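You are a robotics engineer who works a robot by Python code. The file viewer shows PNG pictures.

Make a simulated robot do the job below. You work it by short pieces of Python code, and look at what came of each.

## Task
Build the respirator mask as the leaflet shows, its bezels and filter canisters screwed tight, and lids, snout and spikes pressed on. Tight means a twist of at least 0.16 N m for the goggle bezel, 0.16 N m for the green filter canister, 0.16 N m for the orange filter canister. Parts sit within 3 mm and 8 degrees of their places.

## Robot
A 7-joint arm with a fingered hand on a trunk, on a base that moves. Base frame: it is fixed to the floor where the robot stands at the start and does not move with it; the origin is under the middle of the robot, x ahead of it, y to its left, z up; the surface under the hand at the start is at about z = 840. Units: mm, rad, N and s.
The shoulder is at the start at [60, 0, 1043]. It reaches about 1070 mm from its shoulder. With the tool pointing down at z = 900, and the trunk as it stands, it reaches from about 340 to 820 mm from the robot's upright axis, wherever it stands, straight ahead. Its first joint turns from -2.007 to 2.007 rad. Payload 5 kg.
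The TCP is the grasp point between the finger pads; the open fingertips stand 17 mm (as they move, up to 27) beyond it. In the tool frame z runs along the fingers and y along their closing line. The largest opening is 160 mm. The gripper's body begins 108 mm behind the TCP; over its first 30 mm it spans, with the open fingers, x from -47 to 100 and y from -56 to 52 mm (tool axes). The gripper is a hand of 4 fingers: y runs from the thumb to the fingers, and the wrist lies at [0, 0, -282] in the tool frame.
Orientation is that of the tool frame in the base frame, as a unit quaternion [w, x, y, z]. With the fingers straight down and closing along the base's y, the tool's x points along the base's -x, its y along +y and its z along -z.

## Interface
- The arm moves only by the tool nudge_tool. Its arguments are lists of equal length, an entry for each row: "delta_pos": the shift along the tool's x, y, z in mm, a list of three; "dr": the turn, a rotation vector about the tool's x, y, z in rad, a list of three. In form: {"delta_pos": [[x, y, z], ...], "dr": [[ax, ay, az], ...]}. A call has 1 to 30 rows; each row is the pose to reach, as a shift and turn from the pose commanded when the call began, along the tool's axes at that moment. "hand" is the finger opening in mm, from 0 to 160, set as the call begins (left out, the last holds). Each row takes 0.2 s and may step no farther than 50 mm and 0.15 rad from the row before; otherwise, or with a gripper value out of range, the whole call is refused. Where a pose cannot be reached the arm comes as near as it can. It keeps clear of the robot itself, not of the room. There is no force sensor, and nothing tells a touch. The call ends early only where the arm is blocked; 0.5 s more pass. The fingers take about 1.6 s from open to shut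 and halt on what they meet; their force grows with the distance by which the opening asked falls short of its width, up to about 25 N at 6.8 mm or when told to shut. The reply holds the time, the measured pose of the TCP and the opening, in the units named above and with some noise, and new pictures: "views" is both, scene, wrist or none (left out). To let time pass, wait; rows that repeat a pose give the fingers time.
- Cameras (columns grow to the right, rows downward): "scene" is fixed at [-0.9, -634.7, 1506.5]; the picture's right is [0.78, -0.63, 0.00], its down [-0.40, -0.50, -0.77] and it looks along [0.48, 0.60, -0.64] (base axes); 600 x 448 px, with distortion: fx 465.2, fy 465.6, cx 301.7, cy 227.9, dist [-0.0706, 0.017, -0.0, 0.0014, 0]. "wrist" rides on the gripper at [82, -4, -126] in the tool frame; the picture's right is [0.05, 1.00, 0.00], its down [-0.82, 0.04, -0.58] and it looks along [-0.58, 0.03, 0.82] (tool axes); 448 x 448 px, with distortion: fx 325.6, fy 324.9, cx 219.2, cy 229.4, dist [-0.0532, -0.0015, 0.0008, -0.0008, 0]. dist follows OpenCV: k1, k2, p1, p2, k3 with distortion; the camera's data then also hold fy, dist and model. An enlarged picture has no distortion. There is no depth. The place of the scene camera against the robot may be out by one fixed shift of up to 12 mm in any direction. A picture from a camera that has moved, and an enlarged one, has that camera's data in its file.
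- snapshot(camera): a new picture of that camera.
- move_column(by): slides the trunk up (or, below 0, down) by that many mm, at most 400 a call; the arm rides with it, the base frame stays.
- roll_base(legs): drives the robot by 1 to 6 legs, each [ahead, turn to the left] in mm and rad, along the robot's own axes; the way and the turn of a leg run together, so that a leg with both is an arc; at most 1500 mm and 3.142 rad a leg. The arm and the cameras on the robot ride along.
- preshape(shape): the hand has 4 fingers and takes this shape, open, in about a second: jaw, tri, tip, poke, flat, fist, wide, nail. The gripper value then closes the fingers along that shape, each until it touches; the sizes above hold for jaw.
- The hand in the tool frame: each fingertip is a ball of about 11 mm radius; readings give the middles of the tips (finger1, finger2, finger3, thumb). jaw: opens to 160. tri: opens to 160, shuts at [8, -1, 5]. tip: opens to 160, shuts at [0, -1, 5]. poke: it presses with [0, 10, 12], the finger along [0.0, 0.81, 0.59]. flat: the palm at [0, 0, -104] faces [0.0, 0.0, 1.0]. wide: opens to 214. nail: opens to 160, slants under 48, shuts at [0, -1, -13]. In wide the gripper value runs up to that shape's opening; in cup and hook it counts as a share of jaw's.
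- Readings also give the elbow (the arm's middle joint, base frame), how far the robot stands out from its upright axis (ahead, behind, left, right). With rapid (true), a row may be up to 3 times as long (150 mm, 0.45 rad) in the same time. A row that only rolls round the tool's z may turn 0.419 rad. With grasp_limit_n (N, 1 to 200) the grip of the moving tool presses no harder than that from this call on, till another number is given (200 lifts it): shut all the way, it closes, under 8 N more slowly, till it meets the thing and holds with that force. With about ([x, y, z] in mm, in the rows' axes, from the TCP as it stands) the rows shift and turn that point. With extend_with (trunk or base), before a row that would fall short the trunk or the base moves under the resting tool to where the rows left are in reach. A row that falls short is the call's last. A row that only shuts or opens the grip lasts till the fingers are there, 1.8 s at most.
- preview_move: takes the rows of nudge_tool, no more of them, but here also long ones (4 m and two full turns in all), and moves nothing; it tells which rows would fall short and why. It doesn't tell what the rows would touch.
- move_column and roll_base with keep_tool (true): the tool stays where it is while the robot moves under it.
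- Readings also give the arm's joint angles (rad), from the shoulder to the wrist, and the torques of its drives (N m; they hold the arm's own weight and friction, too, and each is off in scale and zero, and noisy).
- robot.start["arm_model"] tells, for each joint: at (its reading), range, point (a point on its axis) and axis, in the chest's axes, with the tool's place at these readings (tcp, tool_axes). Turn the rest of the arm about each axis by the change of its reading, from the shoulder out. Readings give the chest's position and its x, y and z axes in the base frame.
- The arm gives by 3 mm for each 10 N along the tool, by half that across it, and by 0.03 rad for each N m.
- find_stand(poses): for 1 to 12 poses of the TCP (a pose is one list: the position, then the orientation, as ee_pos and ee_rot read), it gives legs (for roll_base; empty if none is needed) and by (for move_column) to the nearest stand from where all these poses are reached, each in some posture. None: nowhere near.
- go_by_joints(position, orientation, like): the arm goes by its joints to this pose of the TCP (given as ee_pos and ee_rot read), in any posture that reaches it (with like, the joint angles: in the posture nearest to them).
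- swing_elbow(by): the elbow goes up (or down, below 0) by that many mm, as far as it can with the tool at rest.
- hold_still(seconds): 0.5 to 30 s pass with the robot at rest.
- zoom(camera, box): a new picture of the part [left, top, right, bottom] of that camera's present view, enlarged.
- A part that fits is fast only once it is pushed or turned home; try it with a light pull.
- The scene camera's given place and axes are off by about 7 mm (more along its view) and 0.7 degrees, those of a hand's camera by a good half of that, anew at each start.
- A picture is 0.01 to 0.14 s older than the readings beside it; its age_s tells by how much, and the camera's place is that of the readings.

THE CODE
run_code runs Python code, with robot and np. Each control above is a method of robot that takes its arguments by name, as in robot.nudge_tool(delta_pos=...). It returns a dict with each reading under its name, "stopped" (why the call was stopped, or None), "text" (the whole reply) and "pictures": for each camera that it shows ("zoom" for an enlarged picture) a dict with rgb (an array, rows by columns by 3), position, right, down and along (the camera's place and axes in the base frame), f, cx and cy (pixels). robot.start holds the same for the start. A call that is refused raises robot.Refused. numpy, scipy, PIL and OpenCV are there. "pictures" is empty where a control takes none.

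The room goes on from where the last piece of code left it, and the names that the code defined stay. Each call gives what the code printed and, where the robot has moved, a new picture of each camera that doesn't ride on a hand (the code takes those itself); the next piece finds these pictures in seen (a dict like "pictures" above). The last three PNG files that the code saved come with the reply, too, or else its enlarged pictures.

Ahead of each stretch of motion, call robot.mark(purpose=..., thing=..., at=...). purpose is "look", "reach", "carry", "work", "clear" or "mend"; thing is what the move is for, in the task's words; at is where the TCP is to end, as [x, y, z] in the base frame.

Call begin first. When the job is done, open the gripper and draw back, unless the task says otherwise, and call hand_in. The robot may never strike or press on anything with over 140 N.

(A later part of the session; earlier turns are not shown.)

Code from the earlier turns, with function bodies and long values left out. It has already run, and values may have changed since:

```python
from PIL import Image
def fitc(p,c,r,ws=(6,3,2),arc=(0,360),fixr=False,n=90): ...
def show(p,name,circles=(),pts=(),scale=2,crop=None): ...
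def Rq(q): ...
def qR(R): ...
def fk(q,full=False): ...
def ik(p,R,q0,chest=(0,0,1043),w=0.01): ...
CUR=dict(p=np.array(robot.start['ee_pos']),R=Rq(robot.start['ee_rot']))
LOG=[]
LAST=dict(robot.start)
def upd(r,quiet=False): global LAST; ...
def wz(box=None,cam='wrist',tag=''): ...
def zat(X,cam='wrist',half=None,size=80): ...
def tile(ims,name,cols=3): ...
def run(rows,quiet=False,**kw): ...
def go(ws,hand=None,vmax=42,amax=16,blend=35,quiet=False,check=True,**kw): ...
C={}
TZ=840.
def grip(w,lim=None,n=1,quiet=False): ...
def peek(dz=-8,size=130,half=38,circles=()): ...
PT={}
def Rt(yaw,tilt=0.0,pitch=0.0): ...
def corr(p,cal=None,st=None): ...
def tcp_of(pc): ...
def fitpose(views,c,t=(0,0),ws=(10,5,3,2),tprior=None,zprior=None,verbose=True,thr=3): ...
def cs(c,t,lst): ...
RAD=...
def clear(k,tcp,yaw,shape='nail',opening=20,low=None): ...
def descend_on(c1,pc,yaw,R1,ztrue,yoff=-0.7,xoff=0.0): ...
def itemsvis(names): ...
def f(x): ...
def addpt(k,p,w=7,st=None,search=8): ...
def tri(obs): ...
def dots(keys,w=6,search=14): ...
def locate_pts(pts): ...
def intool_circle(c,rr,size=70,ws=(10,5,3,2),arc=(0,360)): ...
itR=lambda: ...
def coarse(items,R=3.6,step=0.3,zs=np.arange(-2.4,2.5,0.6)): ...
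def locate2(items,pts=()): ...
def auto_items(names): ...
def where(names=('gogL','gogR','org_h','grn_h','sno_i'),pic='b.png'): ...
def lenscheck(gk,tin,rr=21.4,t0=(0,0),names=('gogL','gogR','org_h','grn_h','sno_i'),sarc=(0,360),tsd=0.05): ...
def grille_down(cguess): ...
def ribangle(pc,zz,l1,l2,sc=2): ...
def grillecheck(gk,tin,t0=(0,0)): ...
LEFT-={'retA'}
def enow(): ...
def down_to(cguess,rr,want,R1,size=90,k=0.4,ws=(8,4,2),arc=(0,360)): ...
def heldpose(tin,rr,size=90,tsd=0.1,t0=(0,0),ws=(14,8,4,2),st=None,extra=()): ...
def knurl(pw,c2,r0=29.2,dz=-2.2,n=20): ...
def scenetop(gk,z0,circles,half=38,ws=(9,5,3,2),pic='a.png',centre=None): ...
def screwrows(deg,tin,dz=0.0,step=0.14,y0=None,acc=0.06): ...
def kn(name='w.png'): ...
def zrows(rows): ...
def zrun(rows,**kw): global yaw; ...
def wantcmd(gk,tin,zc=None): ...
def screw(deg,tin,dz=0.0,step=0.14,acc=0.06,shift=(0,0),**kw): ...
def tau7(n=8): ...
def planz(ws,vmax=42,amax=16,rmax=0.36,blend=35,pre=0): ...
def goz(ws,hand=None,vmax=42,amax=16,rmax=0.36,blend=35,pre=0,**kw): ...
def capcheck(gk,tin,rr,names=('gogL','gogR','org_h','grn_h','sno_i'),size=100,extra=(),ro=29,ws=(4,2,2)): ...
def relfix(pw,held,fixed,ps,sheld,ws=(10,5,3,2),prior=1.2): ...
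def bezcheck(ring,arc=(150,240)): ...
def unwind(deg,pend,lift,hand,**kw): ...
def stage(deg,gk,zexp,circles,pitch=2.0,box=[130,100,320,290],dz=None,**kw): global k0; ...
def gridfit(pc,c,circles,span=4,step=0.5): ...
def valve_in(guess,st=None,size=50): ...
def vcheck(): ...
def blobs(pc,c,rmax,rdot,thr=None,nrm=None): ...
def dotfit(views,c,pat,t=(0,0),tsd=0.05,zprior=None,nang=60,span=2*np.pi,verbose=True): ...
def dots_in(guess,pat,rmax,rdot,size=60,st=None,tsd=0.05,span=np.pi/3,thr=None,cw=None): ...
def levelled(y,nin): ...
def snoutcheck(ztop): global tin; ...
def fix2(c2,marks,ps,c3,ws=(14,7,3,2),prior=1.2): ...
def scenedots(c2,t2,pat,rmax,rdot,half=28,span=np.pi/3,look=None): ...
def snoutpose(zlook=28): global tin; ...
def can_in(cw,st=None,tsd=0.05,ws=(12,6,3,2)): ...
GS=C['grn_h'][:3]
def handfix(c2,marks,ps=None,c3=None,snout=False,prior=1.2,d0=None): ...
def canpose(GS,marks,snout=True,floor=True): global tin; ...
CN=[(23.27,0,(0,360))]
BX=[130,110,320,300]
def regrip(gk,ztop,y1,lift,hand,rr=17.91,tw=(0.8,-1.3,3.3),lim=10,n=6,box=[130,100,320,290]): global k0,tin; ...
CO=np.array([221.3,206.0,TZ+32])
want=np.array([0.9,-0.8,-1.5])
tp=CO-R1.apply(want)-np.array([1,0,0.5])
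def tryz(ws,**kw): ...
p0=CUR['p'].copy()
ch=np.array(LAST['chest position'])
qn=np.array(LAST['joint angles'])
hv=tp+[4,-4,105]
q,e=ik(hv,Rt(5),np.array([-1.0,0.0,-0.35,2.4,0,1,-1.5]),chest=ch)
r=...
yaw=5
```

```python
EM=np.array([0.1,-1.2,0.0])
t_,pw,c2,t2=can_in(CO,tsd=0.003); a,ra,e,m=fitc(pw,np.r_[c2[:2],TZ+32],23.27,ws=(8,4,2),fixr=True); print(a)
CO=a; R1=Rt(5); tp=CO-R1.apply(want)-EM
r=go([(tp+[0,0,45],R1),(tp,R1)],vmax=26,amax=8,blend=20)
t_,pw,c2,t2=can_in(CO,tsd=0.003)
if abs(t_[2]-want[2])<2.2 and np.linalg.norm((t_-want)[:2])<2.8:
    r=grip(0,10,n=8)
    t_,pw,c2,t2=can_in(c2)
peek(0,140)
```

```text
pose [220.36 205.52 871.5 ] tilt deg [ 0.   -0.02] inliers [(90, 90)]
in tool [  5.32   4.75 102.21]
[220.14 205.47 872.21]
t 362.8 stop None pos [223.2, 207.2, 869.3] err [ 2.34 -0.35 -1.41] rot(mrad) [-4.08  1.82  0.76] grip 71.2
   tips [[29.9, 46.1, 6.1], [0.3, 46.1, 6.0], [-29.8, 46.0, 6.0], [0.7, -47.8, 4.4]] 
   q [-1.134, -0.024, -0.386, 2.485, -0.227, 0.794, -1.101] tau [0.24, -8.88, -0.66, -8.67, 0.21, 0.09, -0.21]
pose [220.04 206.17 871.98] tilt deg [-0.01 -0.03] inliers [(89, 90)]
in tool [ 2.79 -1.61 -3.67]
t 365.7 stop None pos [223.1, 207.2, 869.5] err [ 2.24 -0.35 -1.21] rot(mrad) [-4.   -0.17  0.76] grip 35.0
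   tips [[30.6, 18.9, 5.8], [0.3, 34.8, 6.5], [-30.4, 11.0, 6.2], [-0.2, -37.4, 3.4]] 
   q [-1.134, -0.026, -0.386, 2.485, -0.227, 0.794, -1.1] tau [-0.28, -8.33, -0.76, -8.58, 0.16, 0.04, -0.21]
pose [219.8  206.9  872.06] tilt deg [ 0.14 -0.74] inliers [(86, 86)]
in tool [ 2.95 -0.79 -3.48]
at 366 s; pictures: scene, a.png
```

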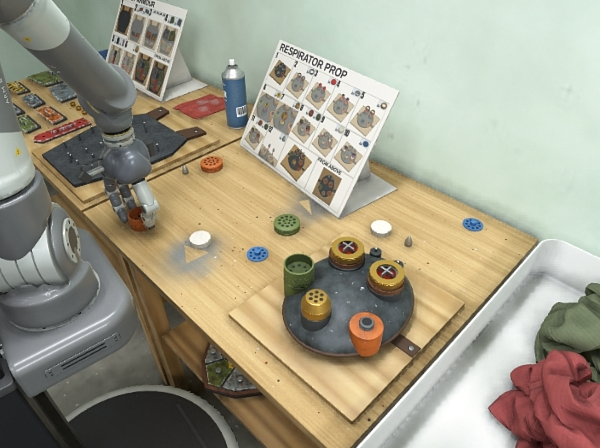

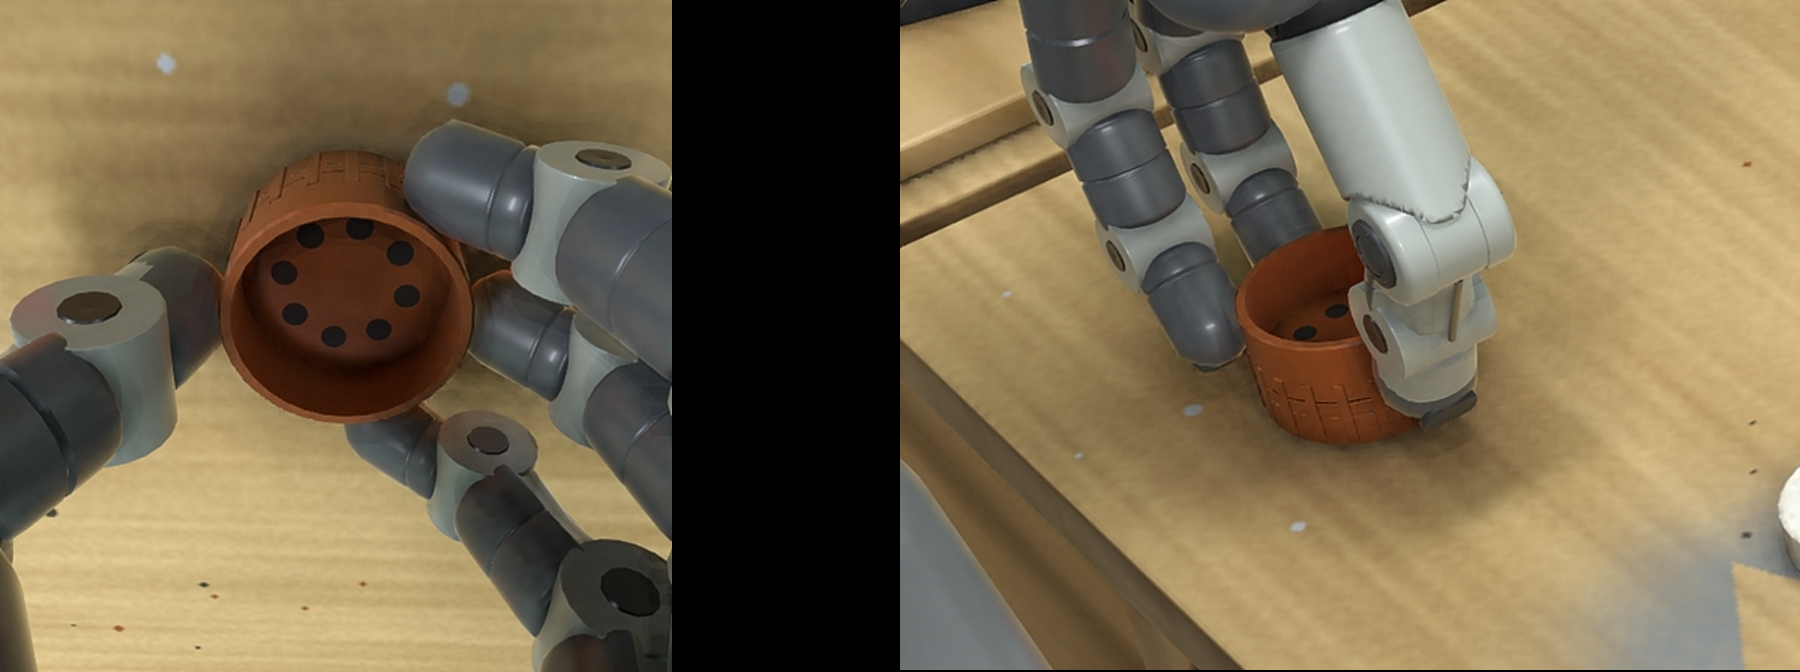

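```python
LEFT.discard('canO'); tin=t_.copy(); OS=C['org_h'][:3]
R1=Rt(0); hov=OS+[0,0,36.5]-R1.apply(tin)-EM
robot.mark(purpose='carry',thing='orange filter canister',at=[float(v) for v in hov])
p0=CUR['p'].copy()
r=go([(p0+[4,0,60],CUR['R']),(np.array([345,30,995.]),R1),(hov+[0,6,42],R1),(hov+[0,0,16],R1),(hov,R1)],vmax=46,amax=11,blend=50); yaw=0
pw=wz(); Image.fromarray(pw['rgb']).resize((896,896),Image.LANCZOS).save('w.png')
```

```text
t 370.0 stop None pos [368.7, -344.0, 956.1] err [ 1.1   0.15 -0.22] rot(mrad) [ 0. -2.  2.] grip 34.3
   tips [[29.6, 17.7, 5.2], [0.3, 34.8, 6.5], [-30.4, 11.0, 6.2], [-0.6, -36.0, 3.8]] 
   q [0.066, 0.389, -0.826, 1.817, -0.031, 1.264, -2.937] tau [-0.27, -16.63, -5.66, -10.34, 0.15, 0.04, -0.22]
at 370 s; pictures: scene, w.png
```

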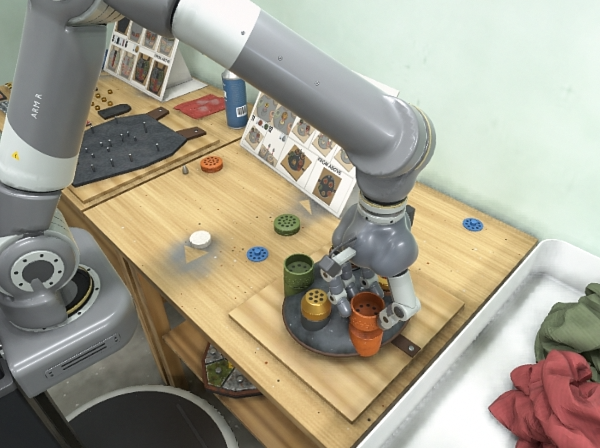

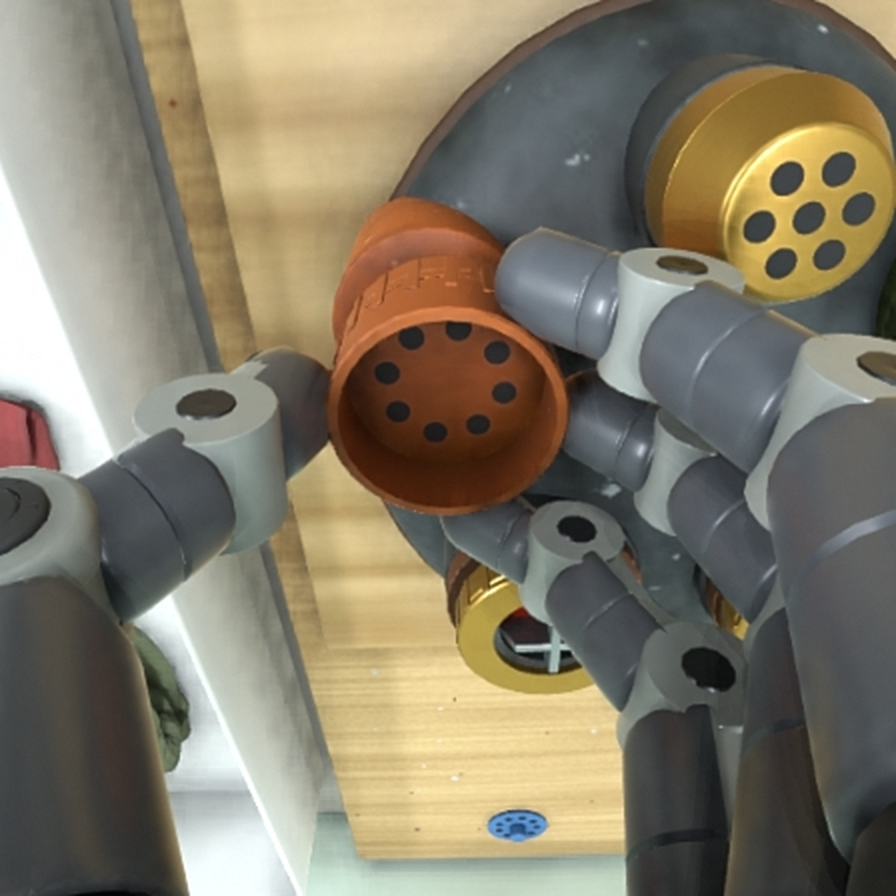

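```python
top,bot,t2,ee=canpose(OS,[])
```

```text
pose [ 366.29 -342.09  959.51] tilt deg [-0.48  0.04] inliers [(90, 90)]
in tool [ 2.69  0.   -4.01]
dots [8] centre [ 366.01 -342.29  942.31] tilt deg [-0.66  0.44] rms 0.083
axis from floor [-0.7   0.95] depth 17.21
snout dots 7 alone [-0.14  0.05 -0.11]
hand shift [-0.15  0.07 -0.24] inliers [] scene miss 0.05
top [ 1.4   4.13 35.97] bottom [1.37 3.86 3.97] tcp-cmd [ 1.23  2.14 -1.07]
at 370 s; pictures: a.png
```

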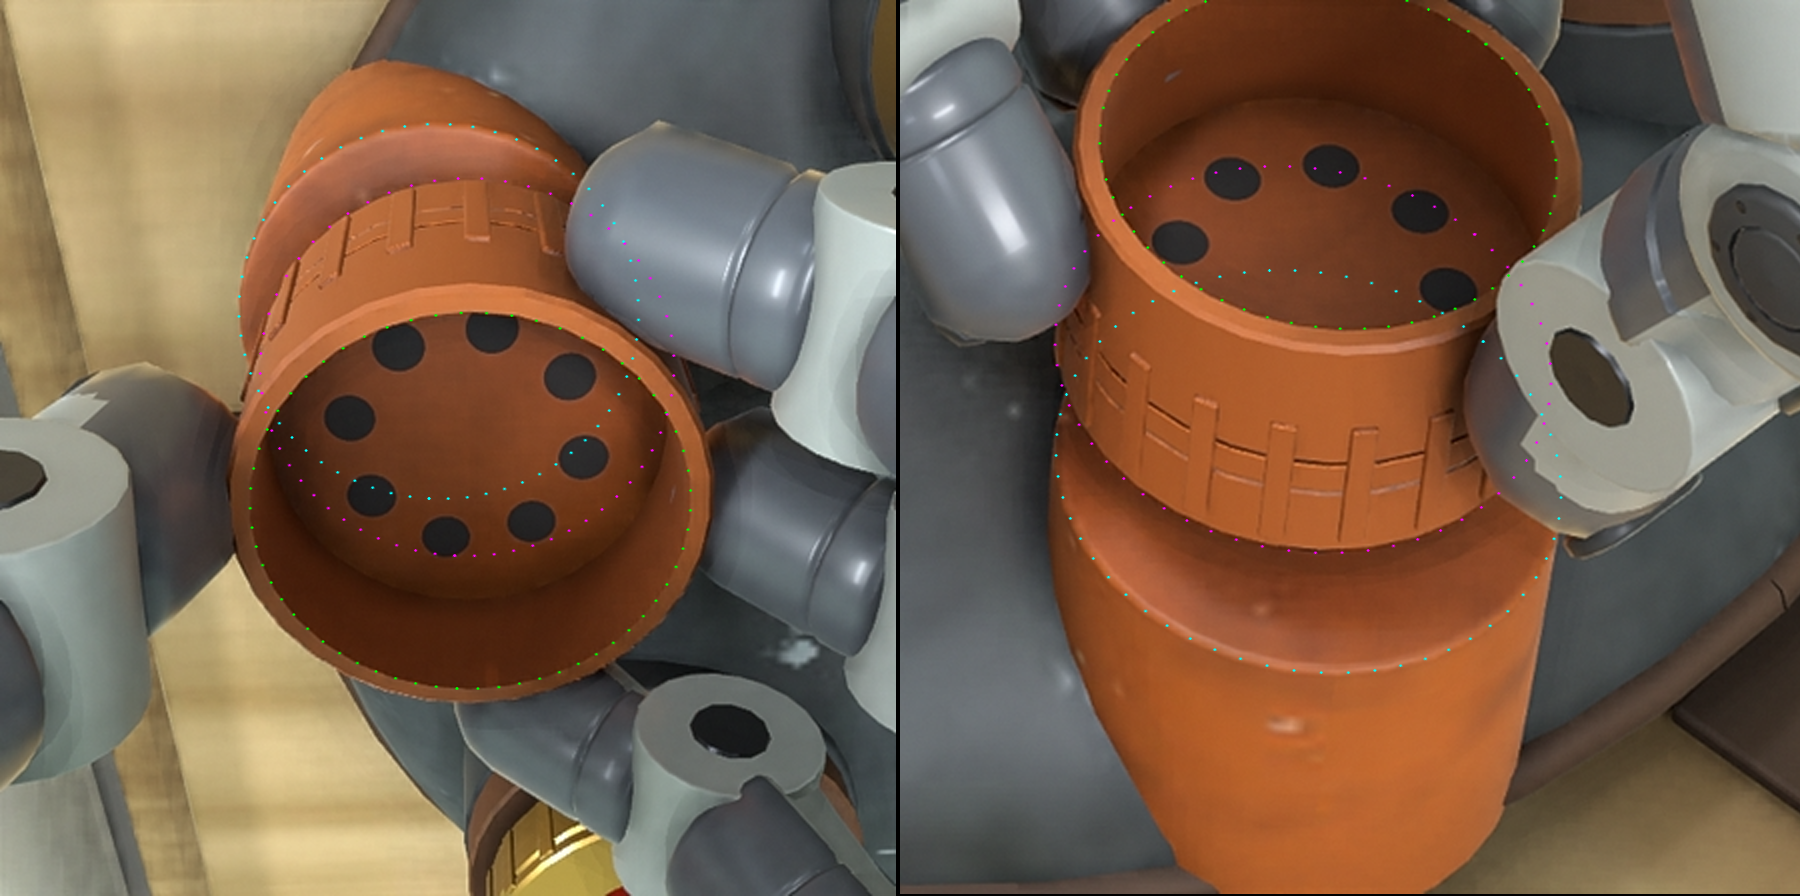

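```python
p0=CUR['p'].copy(); sh=np.array([-1.1,-3.1,0])
r=run([(p0+sh*0.75+[0,0,-0.6],R1)]+[(p0+sh+[0,0,-z_],R1) for z_ in (2.0,4.2,6.3,7.3)])
top,bot,t2,ee=canpose(OS,[])
```

```text
t 371.5 stop None pos [366.7, -346.6, 949.5] err [0.2  0.65 0.48] rot(mrad) [ 0. -2.  2.] grip 34.2
   tips [[29.6, 17.7, 5.2], [0.3, 34.8, 6.5], [-30.4, 11.0, 6.2], [-0.6, -36.0, 3.8]] 
   q [0.131, 0.38, -0.756, 1.822, -0.045, 1.237, -2.916] tau [1.08, -16.38, -5.62, -9.51, -0.47, 0.2, -0.26]
pose [ 364.4  -347.    951.55] tilt deg [-0.09 -0.03] inliers [(90, 90)]
in tool [ 2.49 -0.   -4.  ]
dots [8] centre [ 364.14 -347.07  934.35] tilt deg [-0.11  0.42] rms 0.091
axis from floor [-0.23  0.86] depth 17.21
snout dots 6 alone [0.26 0.89 0.85]
hand shift [0.26 0.89 0.84] inliers [] scene miss 0.01
top [-0.09  0.04 29.08] bottom [-0.07 -0.02 -2.92] tcp-cmd [ 0.65  1.14 -0.62]
at 371 s; pictures: scene, a.png
```

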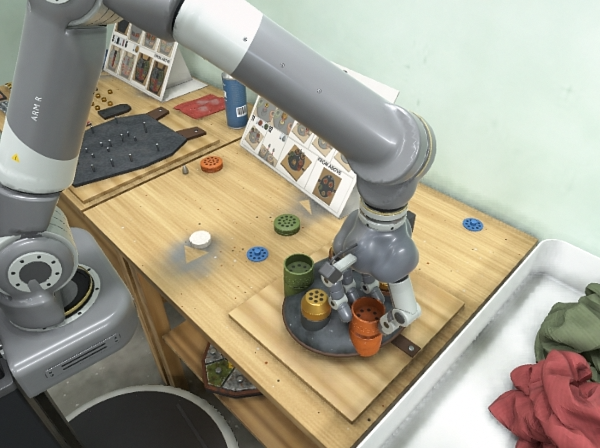

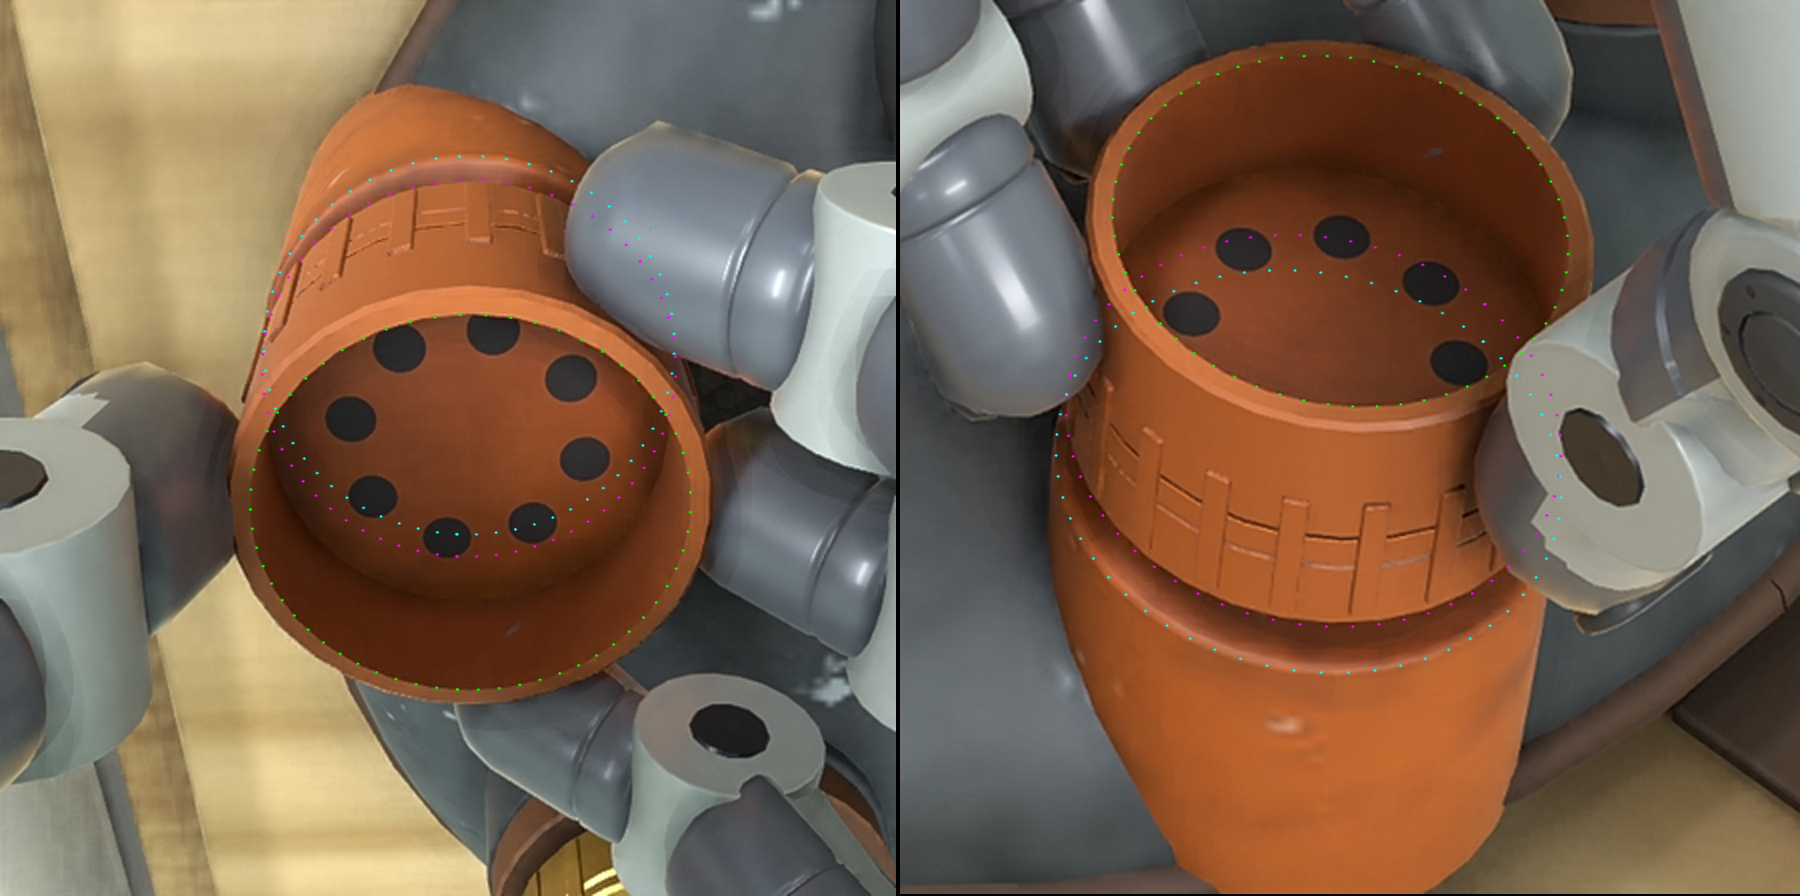

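```python
z0=scenetop('org_h',29,CN,pic=None); k0=wz(BX)
robot.mark(purpose='work',thing='orange filter canister',at=[366,-346,946])
z=stage(370,'org_h',z0-370/180,CN,dz=-3.0,box=BX,step=0.25,acc=0.08,rapid=True)
```

```text
top above ref 29.05 inliers 58 59
t 377.6 stop None pos [365.8, -347.0, 946.4] err [-0.66  0.68  0.38] rot(mrad) [-1.99  0.17 -1.72] grip 34.1
   tips [[29.6, 17.7, 5.2], [0.3, 34.8, 6.5], [-30.4, 11.0, 6.2], [0.7, -35.1, 4.3]] 
   q [-0.155, 1.477, -1.944, 1.817, 0.429, 2.45, 2.229] tau [-0.26, -20.78, -15.05, -1.88, 0.26, 0.18, -0.2]
top above ref 27.00 inliers 56 58
expected 26.99 yaw -370.0 tau7 -0.2
at 378 s; pictures: scene, w.png
```

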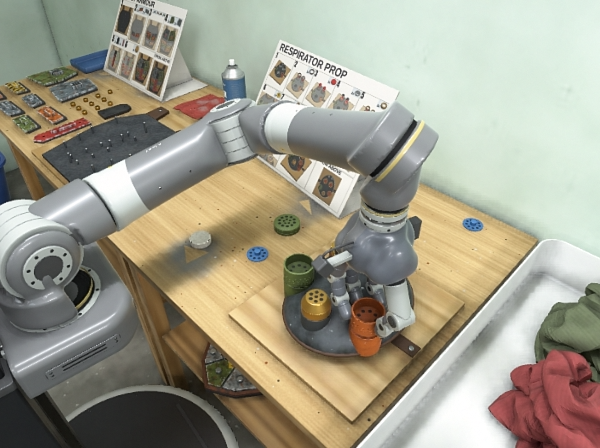

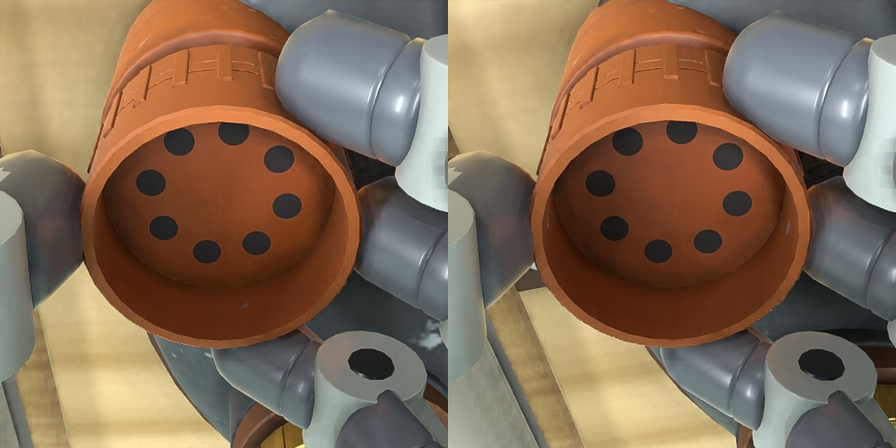

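```python
print(r['elbow'],LAST['elbow']); EM=np.array([0.3,0.7,-0.3])
regrip('org_h',27.0,6,10,55,rr=23.27,tw=(1.3,-0.8,-1.0),n=5,box=BX); print(LAST['elbow'])
```

```text
[160.0, -51.5, 1392.9] [383.4, 22.1, 1090.5]
t 383.0 stop None pos [364.7, -346.1, 949.9] err [-0.96 -0.19  0.29] rot(mrad) [-2.   -0.1   3.28] grip 55.0
   tips [[29.5, 38.1, 6.8], [0.5, 38.0, 6.9], [-29.4, 37.0, 6.5], [0.6, -40.7, 3.8]] 
   q [0.321, 0.328, -0.515, 1.826, -0.15, 1.215, -2.922] tau [0.1, -18.1, -3.57, -10.55, 0.16, 0.22, -0.27]
t 384.9 stop None pos [364.7, -345.6, 950.0] err [-0.96  0.31  0.39] rot(mrad) [-2.   -0.1  -0.71] grip 38.7
   tips [[29.5, 16.1, 6.2], [0.3, 34.8, 6.1], [-30.3, 16.3, 6.4], [0.0, -39.0, 4.2]] 
   q [0.319, 0.328, -0.515, 1.826, -0.15, 1.216, -2.918] tau [0.19, -17.61, -4.07, -11.89, -0.19, -0.12, -0.14]
pose [ 363.9  -347.15  949.76] tilt deg [ 0.   -0.01] inliers [(89, 89)]
in tool [ 1.19 -1.48 -1.16]
centre mismatch [-0.18  0.66]
[140.2, -69.8, 1399.6]
at 385 s; pictures: scene, 1368_zoom.png, 1369_zoom.png
```

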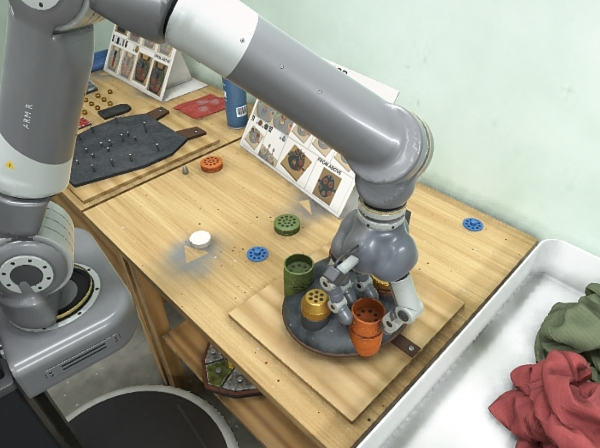

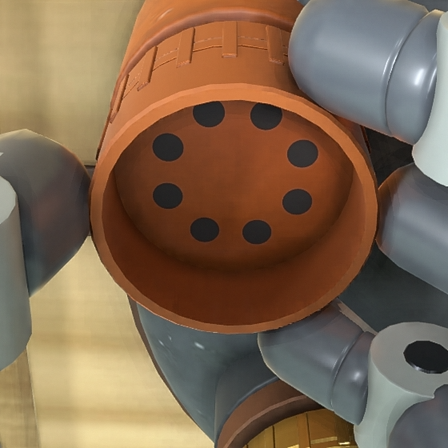

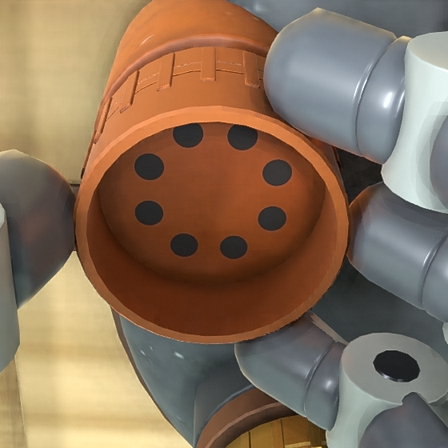

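```python
z=stage(368,'org_h',27.0-368/180,CN,box=BX,step=0.25,acc=0.08,rapid=True); print(LAST['elbow'])
if abs(z-(27.0-368/180))<0.15:
    regrip('org_h',z,8,10,55,rr=23.27,tw=(1.3,-0.8,-0.5),n=6,box=BX); print(LAST['elbow'])
```

```text
t 390.9 stop None pos [363.8, -345.4, 948.7] err [-2.07  0.67  1.14] rot(mrad) [-3.93  4.07 -7.09] grip 35.5
   tips [[30.5, 11.9, 6.6], [0.6, 32.7, 5.9], [-30.3, 16.3, 6.4], [0.5, -36.9, 4.1]] 
   q [-0.18, 1.438, -1.911, 1.827, 0.459, 2.363, 2.161] tau [-1.27, -21.31, -15.51, -3.08, 1.23, 1.02, -0.14]
top above ref 24.99 inliers 55 57
expected 24.96 yaw -362.0 tau7 -0.14
[376.7, 30.6, 1108.8]
t 396.5 stop None pos [366.5, -346.0, 948.8] err [ 0.87 -0.13  0.7 ] rot(mrad) [-0.28  3.99  0.42] grip 56.0
   tips [[30.2, 38.1, 5.9], [0.8, 38.0, 4.9], [-29.9, 37.7, 6.0], [0.0, -40.6, 3.6]] 
   q [0.314, 0.335, -0.52, 1.824, -0.145, 1.213, -2.951] tau [-0.05, -17.73, -3.1, -11.06, 0.18, 0.18, -0.18]
t 398.6 stop None pos [366.4, -345.8, 948.9] err [0.77 0.07 0.8 ] rot(mrad) [ 1.72  4.13 -3.56] grip 38.2
   tips [[30.4, 17.5, 6.5], [-0.2, 34.3, 6.7], [-30.4, 16.3, 6.0], [0.0, -38.5, 4.3]] 
   q [0.314, 0.335, -0.52, 1.824, -0.147, 1.213, -2.95] tau [-0.32, -18.58, -3.48, -11.23, 0.04, 0.19, -0.17]
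pose [ 364.32 -346.37  947.96] tilt deg [-0.02 -0.05] inliers [(90, 90)]
in tool [ 2.05 -1.22 -1.19]
centre mismatch [0.69 0.52]
[145.2, -65.1, 1397.6]
at 399 s; pictures: scene, w.png
```

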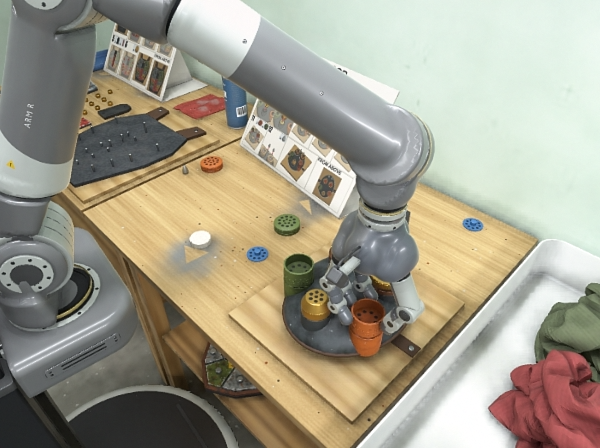

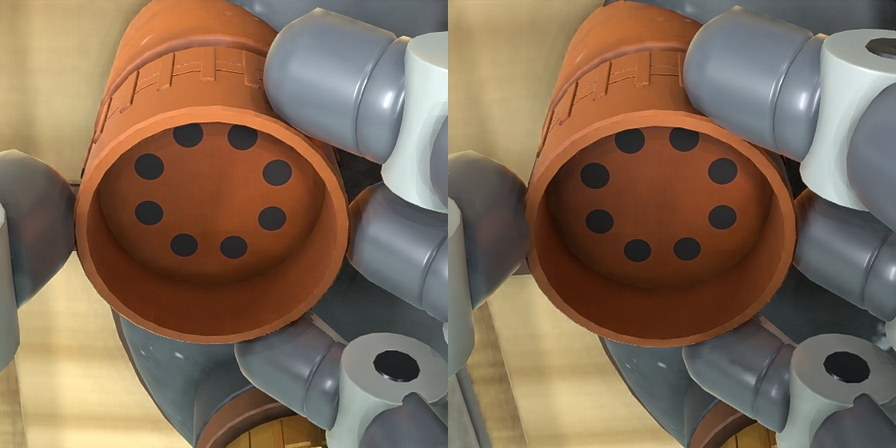

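```python
z=stage(375,'org_h',23.05,CN,box=BX,step=0.26,acc=0.07,rapid=True); print(LAST['elbow'])
```

```text
t 404.7 stop None pos [364.3, -347.3, 947.2] err [-1.65 -0.9   1.19] rot(mrad) [-0.   -0.   12.17] grip 31.4
   tips [[29.5, 10.3, 3.8], [-0.5, 34.0, 7.1], [-29.8, 16.8, 9.1], [0.3, -34.1, 4.2]] 
   q [-0.171, 1.449, -1.916, 1.833, 0.457, 2.382, 2.21] tau [-1.4, -22.15, -15.33, -3.39, 1.3, 1.31, 0.33]
top above ref 23.02 inliers 52 56
expected 23.05 yaw -366.99999999999983 tau7 0.33
[380.0, 28.8, 1105.1]
at 405 s; pictures: scene, w.png
```

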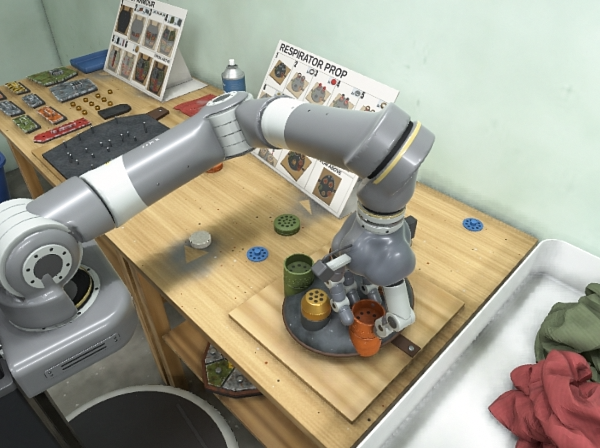

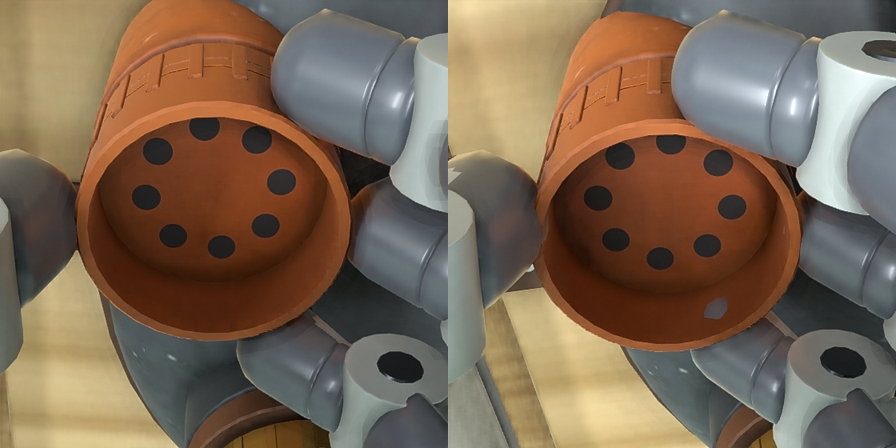

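```python
for i,l in enumerate(LOG):
    if l.get('shape')=='nail' and i>0 and l['ee_pos'][2]<856:
        R=Rq(l['ee_rot']); print(l['t'],l['ee_pos'],'tilt %.3f'%R.apply([0,1,0])[2],'w',l['grip_width'],l['fingertips'])
print(RAD,LEFT)
for k,ys in (('padA',range(-330,61,30)),('padB',range(-330,61,30)),('blueA',range(-330,61,30)),('blueB',range(-330,61,30))):
    print(k,[(y_,clear(k,np.r_[PT[k][:2],847],y_,'nail',46 if k[0]=='p' else 14)) for y_ in ys])
```

```text
35.6 [256.1, -61.1, 842.0] tilt 0.019 w 20.7 [[30.4, 123.0, -13.5], [-0.4, 21.2, -12.0], [-29.6, 122.8, -12.6], [0.0, -22.8, -13.4]]
38.1 [256.8, -61.3, 842.3] tilt 0.024 w 0.3 [[29.8, 109.6, -4.2], [-0.4, 9.0, -12.0], [-30.0, 113.3, -4.4], [0.3, -13.8, -14.1]]
50.6 [386.9, 142.6, 842.6] tilt 0.032 w 18.2 [[30.1, 124.1, -14.4], [0.2, 21.2, -12.0], [-29.2, 123.9, -15.1], [-0.2, -22.0, -14.6]]
52.8 [386.7, 142.6, 843.0] tilt 0.038 w 0.0 [[30.1, 111.8, -4.1], [-0.2, 8.8, -10.9], [-30.0, 108.5, -2.1], [-0.1, -12.5, -13.7]]
66.3 [499.2, 113.3, 845.4] tilt 0.034 w 49.3 [[30.2, 121.8, -12.8], [0.0, 35.5, -10.4], [-30.1, 124.6, -14.5], [-0.1, -36.6, -13.4]]
68.3 [499.3, 113.4, 845.8] tilt 0.034 w 32.8 [[30.7, 106.8, -1.7], [-0.3, 27.1, -10.9], [-30.2, 105.7, -0.6], [-0.3, -29.9, -14.2]]
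90.1 [203.8, 122.6, 843.2] tilt 0.016 w 47.0 [[30.0, 124.9, -15.3], [-0.4, 33.1, -10.9], [-29.0, 125.0, -15.0], [0.1, -35.9, -13.7]]
92.2 [202.3, 123.5, 844.4] tilt 0.022 w 31.0 [[30.5, 103.4, 0.1], [-0.4, 25.3, -11.8], [-28.9, 106.0, -2.2], [0.0, -31.4, -13.2]]
105.4 [305.0, 306.1, 847.3] tilt 0.139 w 17.9 [[30.0, 125.0, -15.6], [0.7, 19.5, -12.2], [-29.7, 121.9, -12.1], [-0.4, -21.8, -13.9]]
107.3 [307.0, 307.6, 848.2] tilt 0.147 w 10.0 [[29.3, 112.3, -6.6], [0.7, 15.1, -12.4], [-29.7, 105.2, -1.3], [-0.5, -18.7, -14.3]]
121.2 [222.0, 291.0, 845.6] tilt 0.143 w 19.1 [[30.2, 124.5, -14.9], [-0.4, 20.0, -10.9], [-30.8, 124.2, -14.4], [0.1, -22.9, -13.3]]
122.8 [220.0, 291.0, 847.0] tilt 0.143 w 8.6 [[30.2, 103.8, -0.6], [-0.4, 14.6, -11.3], [-30.0, 103.3, 0.9], [0.0, -18.7, -14.2]]
265.3 [216.7, 48.0, 846.8] tilt 0.031 w 17.1 [[29.6, 124.8, -15.1], [-0.2, 18.4, -12.1], [-29.9, 123.8, -15.8], [-0.2, -20.6, -14.0]]
267.1 [217.0, 48.0, 847.2] tilt 0.031 w 4.0 [[30.0, 102.5, 1.7], [0.4, 11.8, -11.5], [-29.9, 102.9, 1.2], [-0.4, -15.9, -13.7]]
{'pad': (22.4, 12), 'len': (21.2, 7.3), 'val': (16.7, 10), 'ret': (21.5, 9), 'bez': (29.5, 13.5), 'can': (26.5, 32), 'lid': (29, 16), 'rin': (32, 9), 'blu': (22.4, 11), 'sno': (25, 31), 'spi': (8, 26)} {'spikeB', 'spikeA', 'lidG', 'padA', 'blueB', 'blueA', 'lidO', 'padB'}
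padA [(-330, (98.6, 'knuckle', 'lidG')), (-300, (86.8, 'knuckle', 'lidG')), (-270, (92.0, 'knuckle', 'lidG')), (-240, (86.8, 'spare', 'board')), (-210, (46.5, 'spare', 'board')), (-180, (8.4, 'spare', 'blueA')), (-150, (-10.0, 'spare', 'blueA')), (-120, (-2.8, 'spare', 'blueA')), (-90, (26.9, 'spare', 'lidG')), (-60, (84.1, 'spare', 'lidG')), (-30, (114.1, 'knuckle', 'board')), (0, (108.6, 'knuckle', 'board')), (30, (98.6, 'knuckle', 'lidG')), (60, (86.8, 'knuckle', 'lidG'))]
padB [(-330, (-11.0, 'spare', 'leaflet')), (-300, (-11.0, 'spare', 'board')), (-270, (-11.0, 'spare', 'board')), (-240, (-11.0, 'spare', 'board')), (-210, (-11.0, 'spare', 'board')), (-180, (-4.5, 'fknuckle', 'spikeB')), (-150, (1.2, 'fknuckle', 'spikeB')), (-120, (6.4, 'knuckle', 'board')), (-90, (0.9, 'knuckle', 'board')), (-60, (-9.4, 'spare', 'leaflet')), (-30, (-11.0, 'spare', 'leaflet')), (0, (-11.0, 'spare', 'leaflet')), (30, (-11.0, 'spare', 'leaflet')), (60, (-11.0, 'spare', 'board'))]
blueA [(-330, (-10.0, 'spare', 'padA')), (-300, (-2.8, 'spare', 'padA')), (-270, (20.0, 'knuckle', 'lidG')), (-240, (-11.0, 'spare', 'board')), (-210, (-11.0, 'spare', 'board')), (-180, (-11.0, 'spare', 'board')), (-150, (-11.0, 'spare', 'board')), (-120, (-11.0, 'spare', 'board')), (-90, (-32.0, 'spare', 'lidG')), (-60, (-31.0, 'spare', 'lidG')), (-30, (11.4, 'spare', 'lidG')), (0, (8.4, 'spare', 'padA')), (30, (-10.0, 'spare', 'padA')), (60, (-2.8, 'spare', 'padA'))]
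blueB [(-330, (55.5, 'spare', 'padB')), (-300, (19.9, 'spare', 'spikeB')), (-270, (21.1, 'spare', 'spikeB')), (-240, (74.6, 'spare', 'spikeB')), (-210, (132.5, 'spare', 'spikeB')), (-180, (135.1, 'knuckle', 'spikeB')), (-150, (114.4, 'knuckle', 'spikeB')), (-120, (103.5, 'knuckle', 'spikeB')), (-90, (104.2, 'knuckle', 'spikeB')), (-60, (116.9, 'knuckle', 'spikeB')), (-30, (90.5, 'spare', 'leaflet')), (0, (70.6, 'spare', 'leaflet')), (30, (55.5, 'spare', 'padB')), (60, (19.9, 'spare', 'spikeB'))]
at 405 s; pictures: none, as the robot has not moved
```

```python
robot.mark(purpose='clear',thing='orange filter canister',at=[366,-346,995])
p0=CUR['p'].copy()
r=goz([(p0+[0,0,50],yaw+8),([600,-165,1000],-120)],hand=55,pre=2,blend=22,vmax=46); print(r['elbow'])
robot.mark(purpose='reach',thing='white filter pad',at=[619,-145,847])
r=upd(robot.preshape(shape='nail'))
zo=scenetop('org_h',23.0,CN,pic=None); zg=scenetop('grn_h',23.0,CN,pic=None)
C['canO']=np.r_[OS+[0,0,zo],23.27]; C['canG']=np.r_[GS+[0,0,zg],23.27]
PB=np.array([618.9,-144.6,TZ+11.8]); pw=corr(zat(PB,size=70)); ps=corr(zat(PB,'scene',half=16))
tile([show(pw,None,[(PB,22.35)]),show(ps,None,[(PB,22.35),(PB-[0,0,11.8],22.35)],crop=(75,0,525,447))],'a.png',2)
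```

```text
t 409.8 stop None pos [601.6, -164.5, 999.4] err [ 1.6  0.5 -0.6] rot(mrad) [5.2  3.   0.03] grip 56.0
   tips [[30.7, 38.5, 6.1], [0.4, 37.5, 5.8], [-29.9, 38.6, 6.3], [0.1, -40.5, 4.0]] 
   q [-0.258, 0.719, -0.895, 1.279, 0.047, 1.672, -0.585] tau [-0.59, -24.53, -8.65, -10.23, 0.11, 0.12, -0.18]
[267.7, 40.2, 1321.8]
t 410.7 stop None pos [601.6, -164.7, 999.4] err [ 1.6  0.3 -0.6] rot(mrad) [5.2  3.   0.03] grip 159.8
   tips [[30.3, 118.7, -9.3], [-0.3, 90.1, 6.7], [-29.7, 117.6, -9.5], [0.9, -89.9, 5.2]] 
   q [-0.257, 0.719, -0.894, 1.278, 0.045, 1.672, -0.586] tau [-0.36, -24.35, -8.09, -10.31, 0.2, 0.16, -0.25]
top above ref 22.99 inliers 60 60
top above ref 22.94 inliers 60 60
at 411 s; pictures: scene, a.png
```

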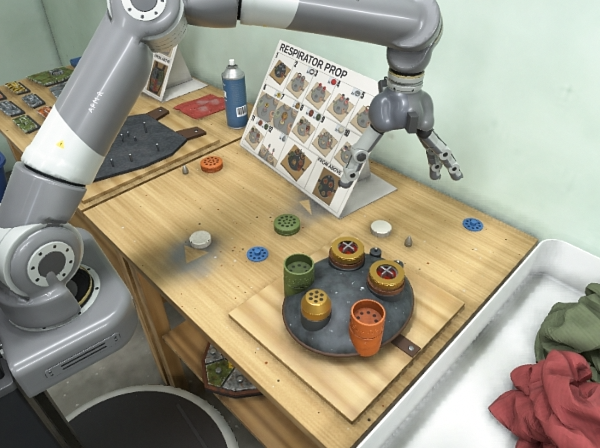

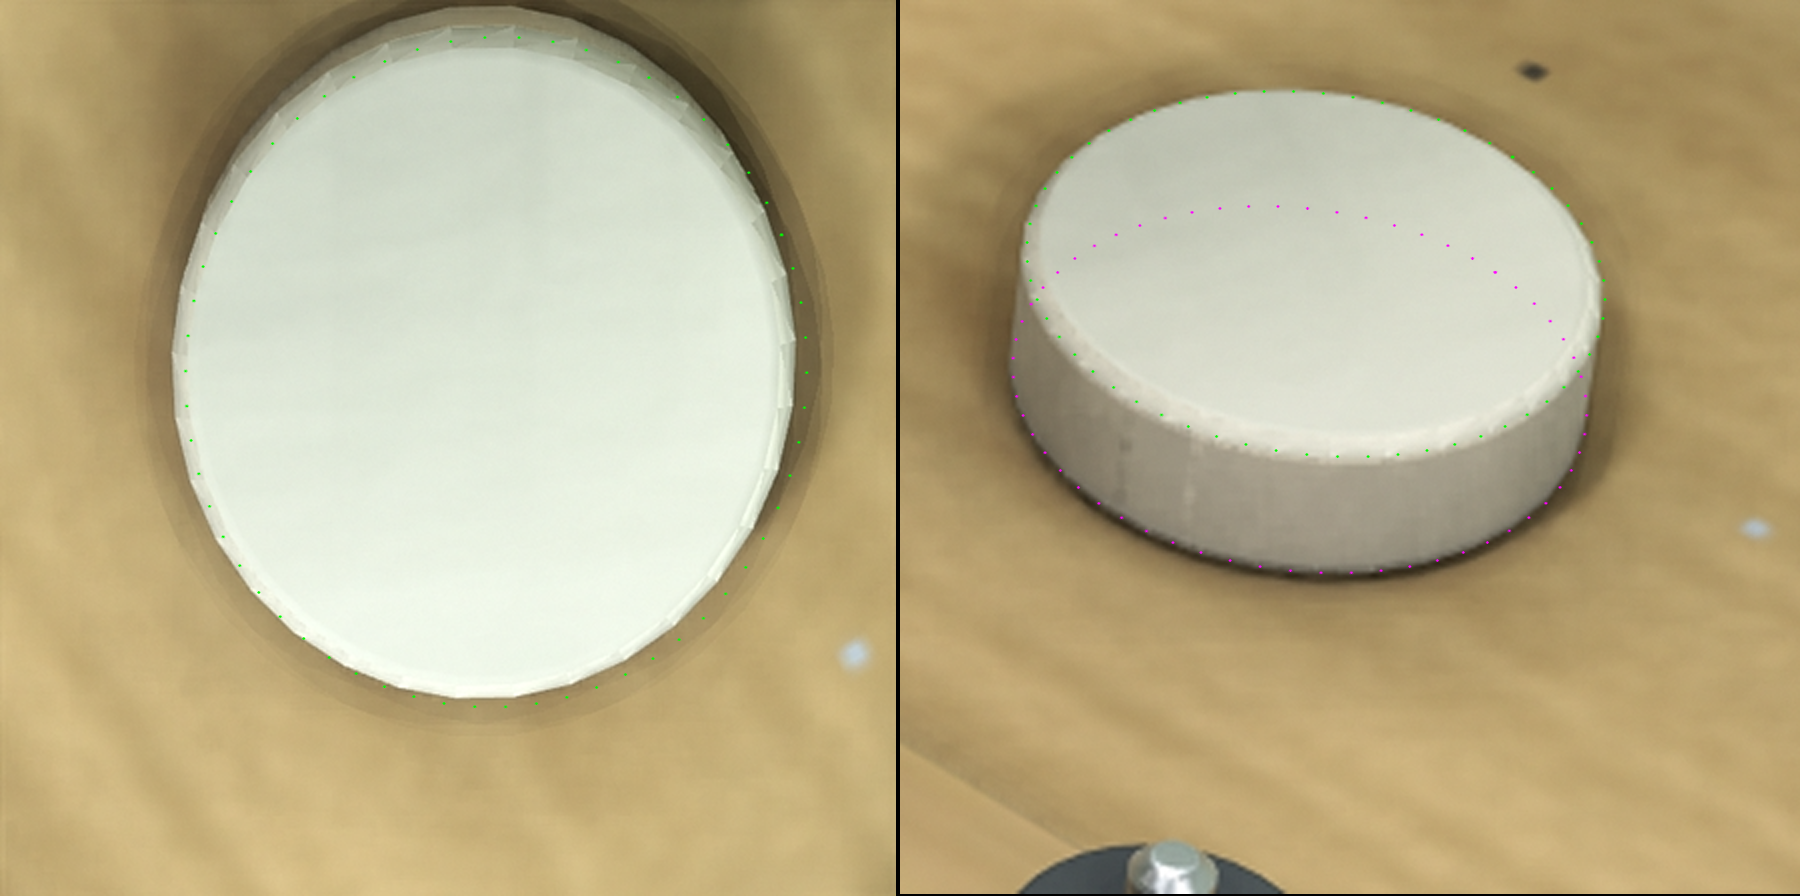

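```python
PB=np.array([618.9,-144.6,TZ+12]); R1=Rt(-120,0.035); want=np.array([0.8,-1.5,-0.8-5.0]); EM=np.array([0.8,0.3,0.0])
tp=PB-R1.apply(want)-EM
r=go([(tp+[0,0,90],R1),(tp+[0,0,28],R1)],hand=46,vmax=14,amax=7,blend=30)
def pad_in(cw,st=None,tsd=0.003,span=3):
    pw=corr(zat(cw-[0,0,3],size=72),st=st); ee,eR=tcp_of(pw); ee=ee+(0 if st is None else st[3:])
    a0=np.degrees(np.arctan2(*(cw-pw['position'])[1::-1]))
    c0=gridfit(pw,cw,[(22.2,-0.8)],span=span,step=0.5)
    c2,t2=fitpose([(pw,[(22.2,-0.8,(a0-75,a0+75)),(22.3,-11.2,(a0+140,a0+220))])],c0,(0,0),ws=(8,4,2),tprior=(np.zeros(2),tsd))
    t=eR.inv().apply(c2-ee); print('in tool',t); return t,pw,c2,t2
t_,pw,c2,t2=pad_in(PB); show(pw,'a.png',cs(c2,t2,[(22.2,-0.8),(22.3,-11.2)]))
```

```text
t 413.4 stop None pos [618.7, -146.4, 875.6] err [-0.47  0.04  1.13] rot(mrad) [-1.48  3.19 -0.02] grip 46.4
   tips [[30.5, 124.1, -13.7], [0.4, 31.3, -11.3], [-30.3, 122.1, -14.2], [0.0, -36.2, -10.9]] 
   q [-0.3, 0.841, -0.845, 1.428, 0.279, 1.335, -0.49] tau [-0.75, -25.68, -10.01, -8.91, 0.18, -0.04, -0.18]
pose [ 618.   -143.18  854.94] tilt deg [-0.16  0.11] inliers [(37, 37), (20, 20)]
in tool [ 1.32 -2.89 19.43]
at 413 s; pictures: scene, a.png
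```

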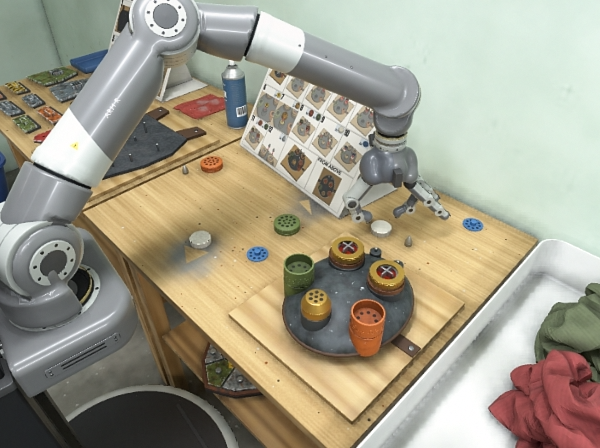

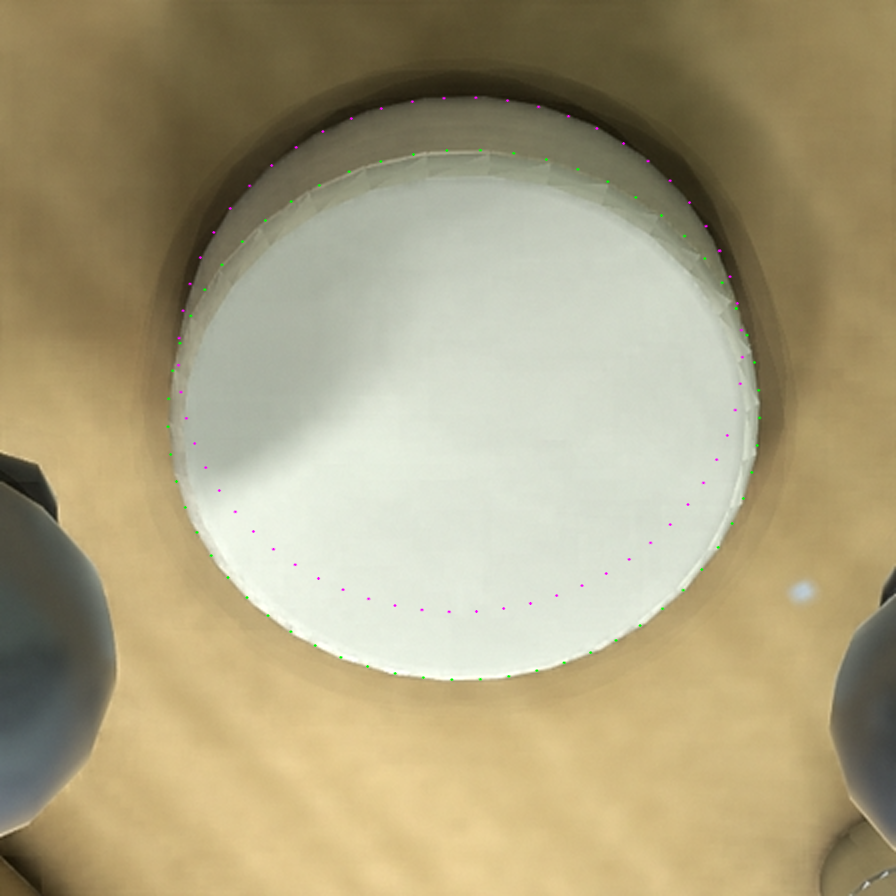

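```python
a0=np.degrees(np.arctan2(*(PB-pw['position'])[1::-1])); ee,eR=tcp_of(pw); print(ee,LAST['ee_pos'])
for rr in (22.35,22.5,22.6):
    c2,t2=fitpose([(pw,[(rr-0.1,-0.9,(a0-75,a0+75)),(rr,-11.1,(a0+140,a0+220))])],c2,(0,0),ws=(8,4,2),tprior=(np.zeros(2),0.003)); print(rr,eR.inv().apply(c2-ee))
ps=corr(zat(PB,'scene',half=16)); a1=np.degrees(np.arctan2(*(PB-ps['position'])[1::-1]))
for dz in (-0.5,-1.0,-1.5):
    c_,r_,e,m=fitc(ps,PB+[0,0,dz],22.4,ws=(6,3,2),arc=(a1-88,a1+88)); print(dz,c_,r_,m)
```

```text
[ 619.25 -145.42  874.46] [618.7, -146.4, 875.6]
pose [ 617.98 -143.21  854.89] tilt deg [-0.23  0.13] inliers [(37, 37), (20, 20)]
22.35 [ 1.29 -2.89 19.48]
pose [ 617.79 -143.64  853.97] tilt deg [-0.27  0.13] inliers [(37, 37), (20, 20)]
22.5 [ 0.82 -2.88 20.4 ]
pose [ 617.66 -143.92  853.36] tilt deg [-0.3   0.14] inliers [(37, 37), (20, 20)]
22.6 [ 0.51 -2.87 21.01]
-0.5 [ 619.16 -144.05  851.71] 22.18028200824684 0.055084383022872885
-1.0 [ 619.64 -143.67  851.21] 22.19670940269288 0.05445301187143059
-1.5 [ 620.12 -143.28  850.71] 22.21640853225764 0.05571404916440237
at 413 s; pictures: 1407_zoom.png
```

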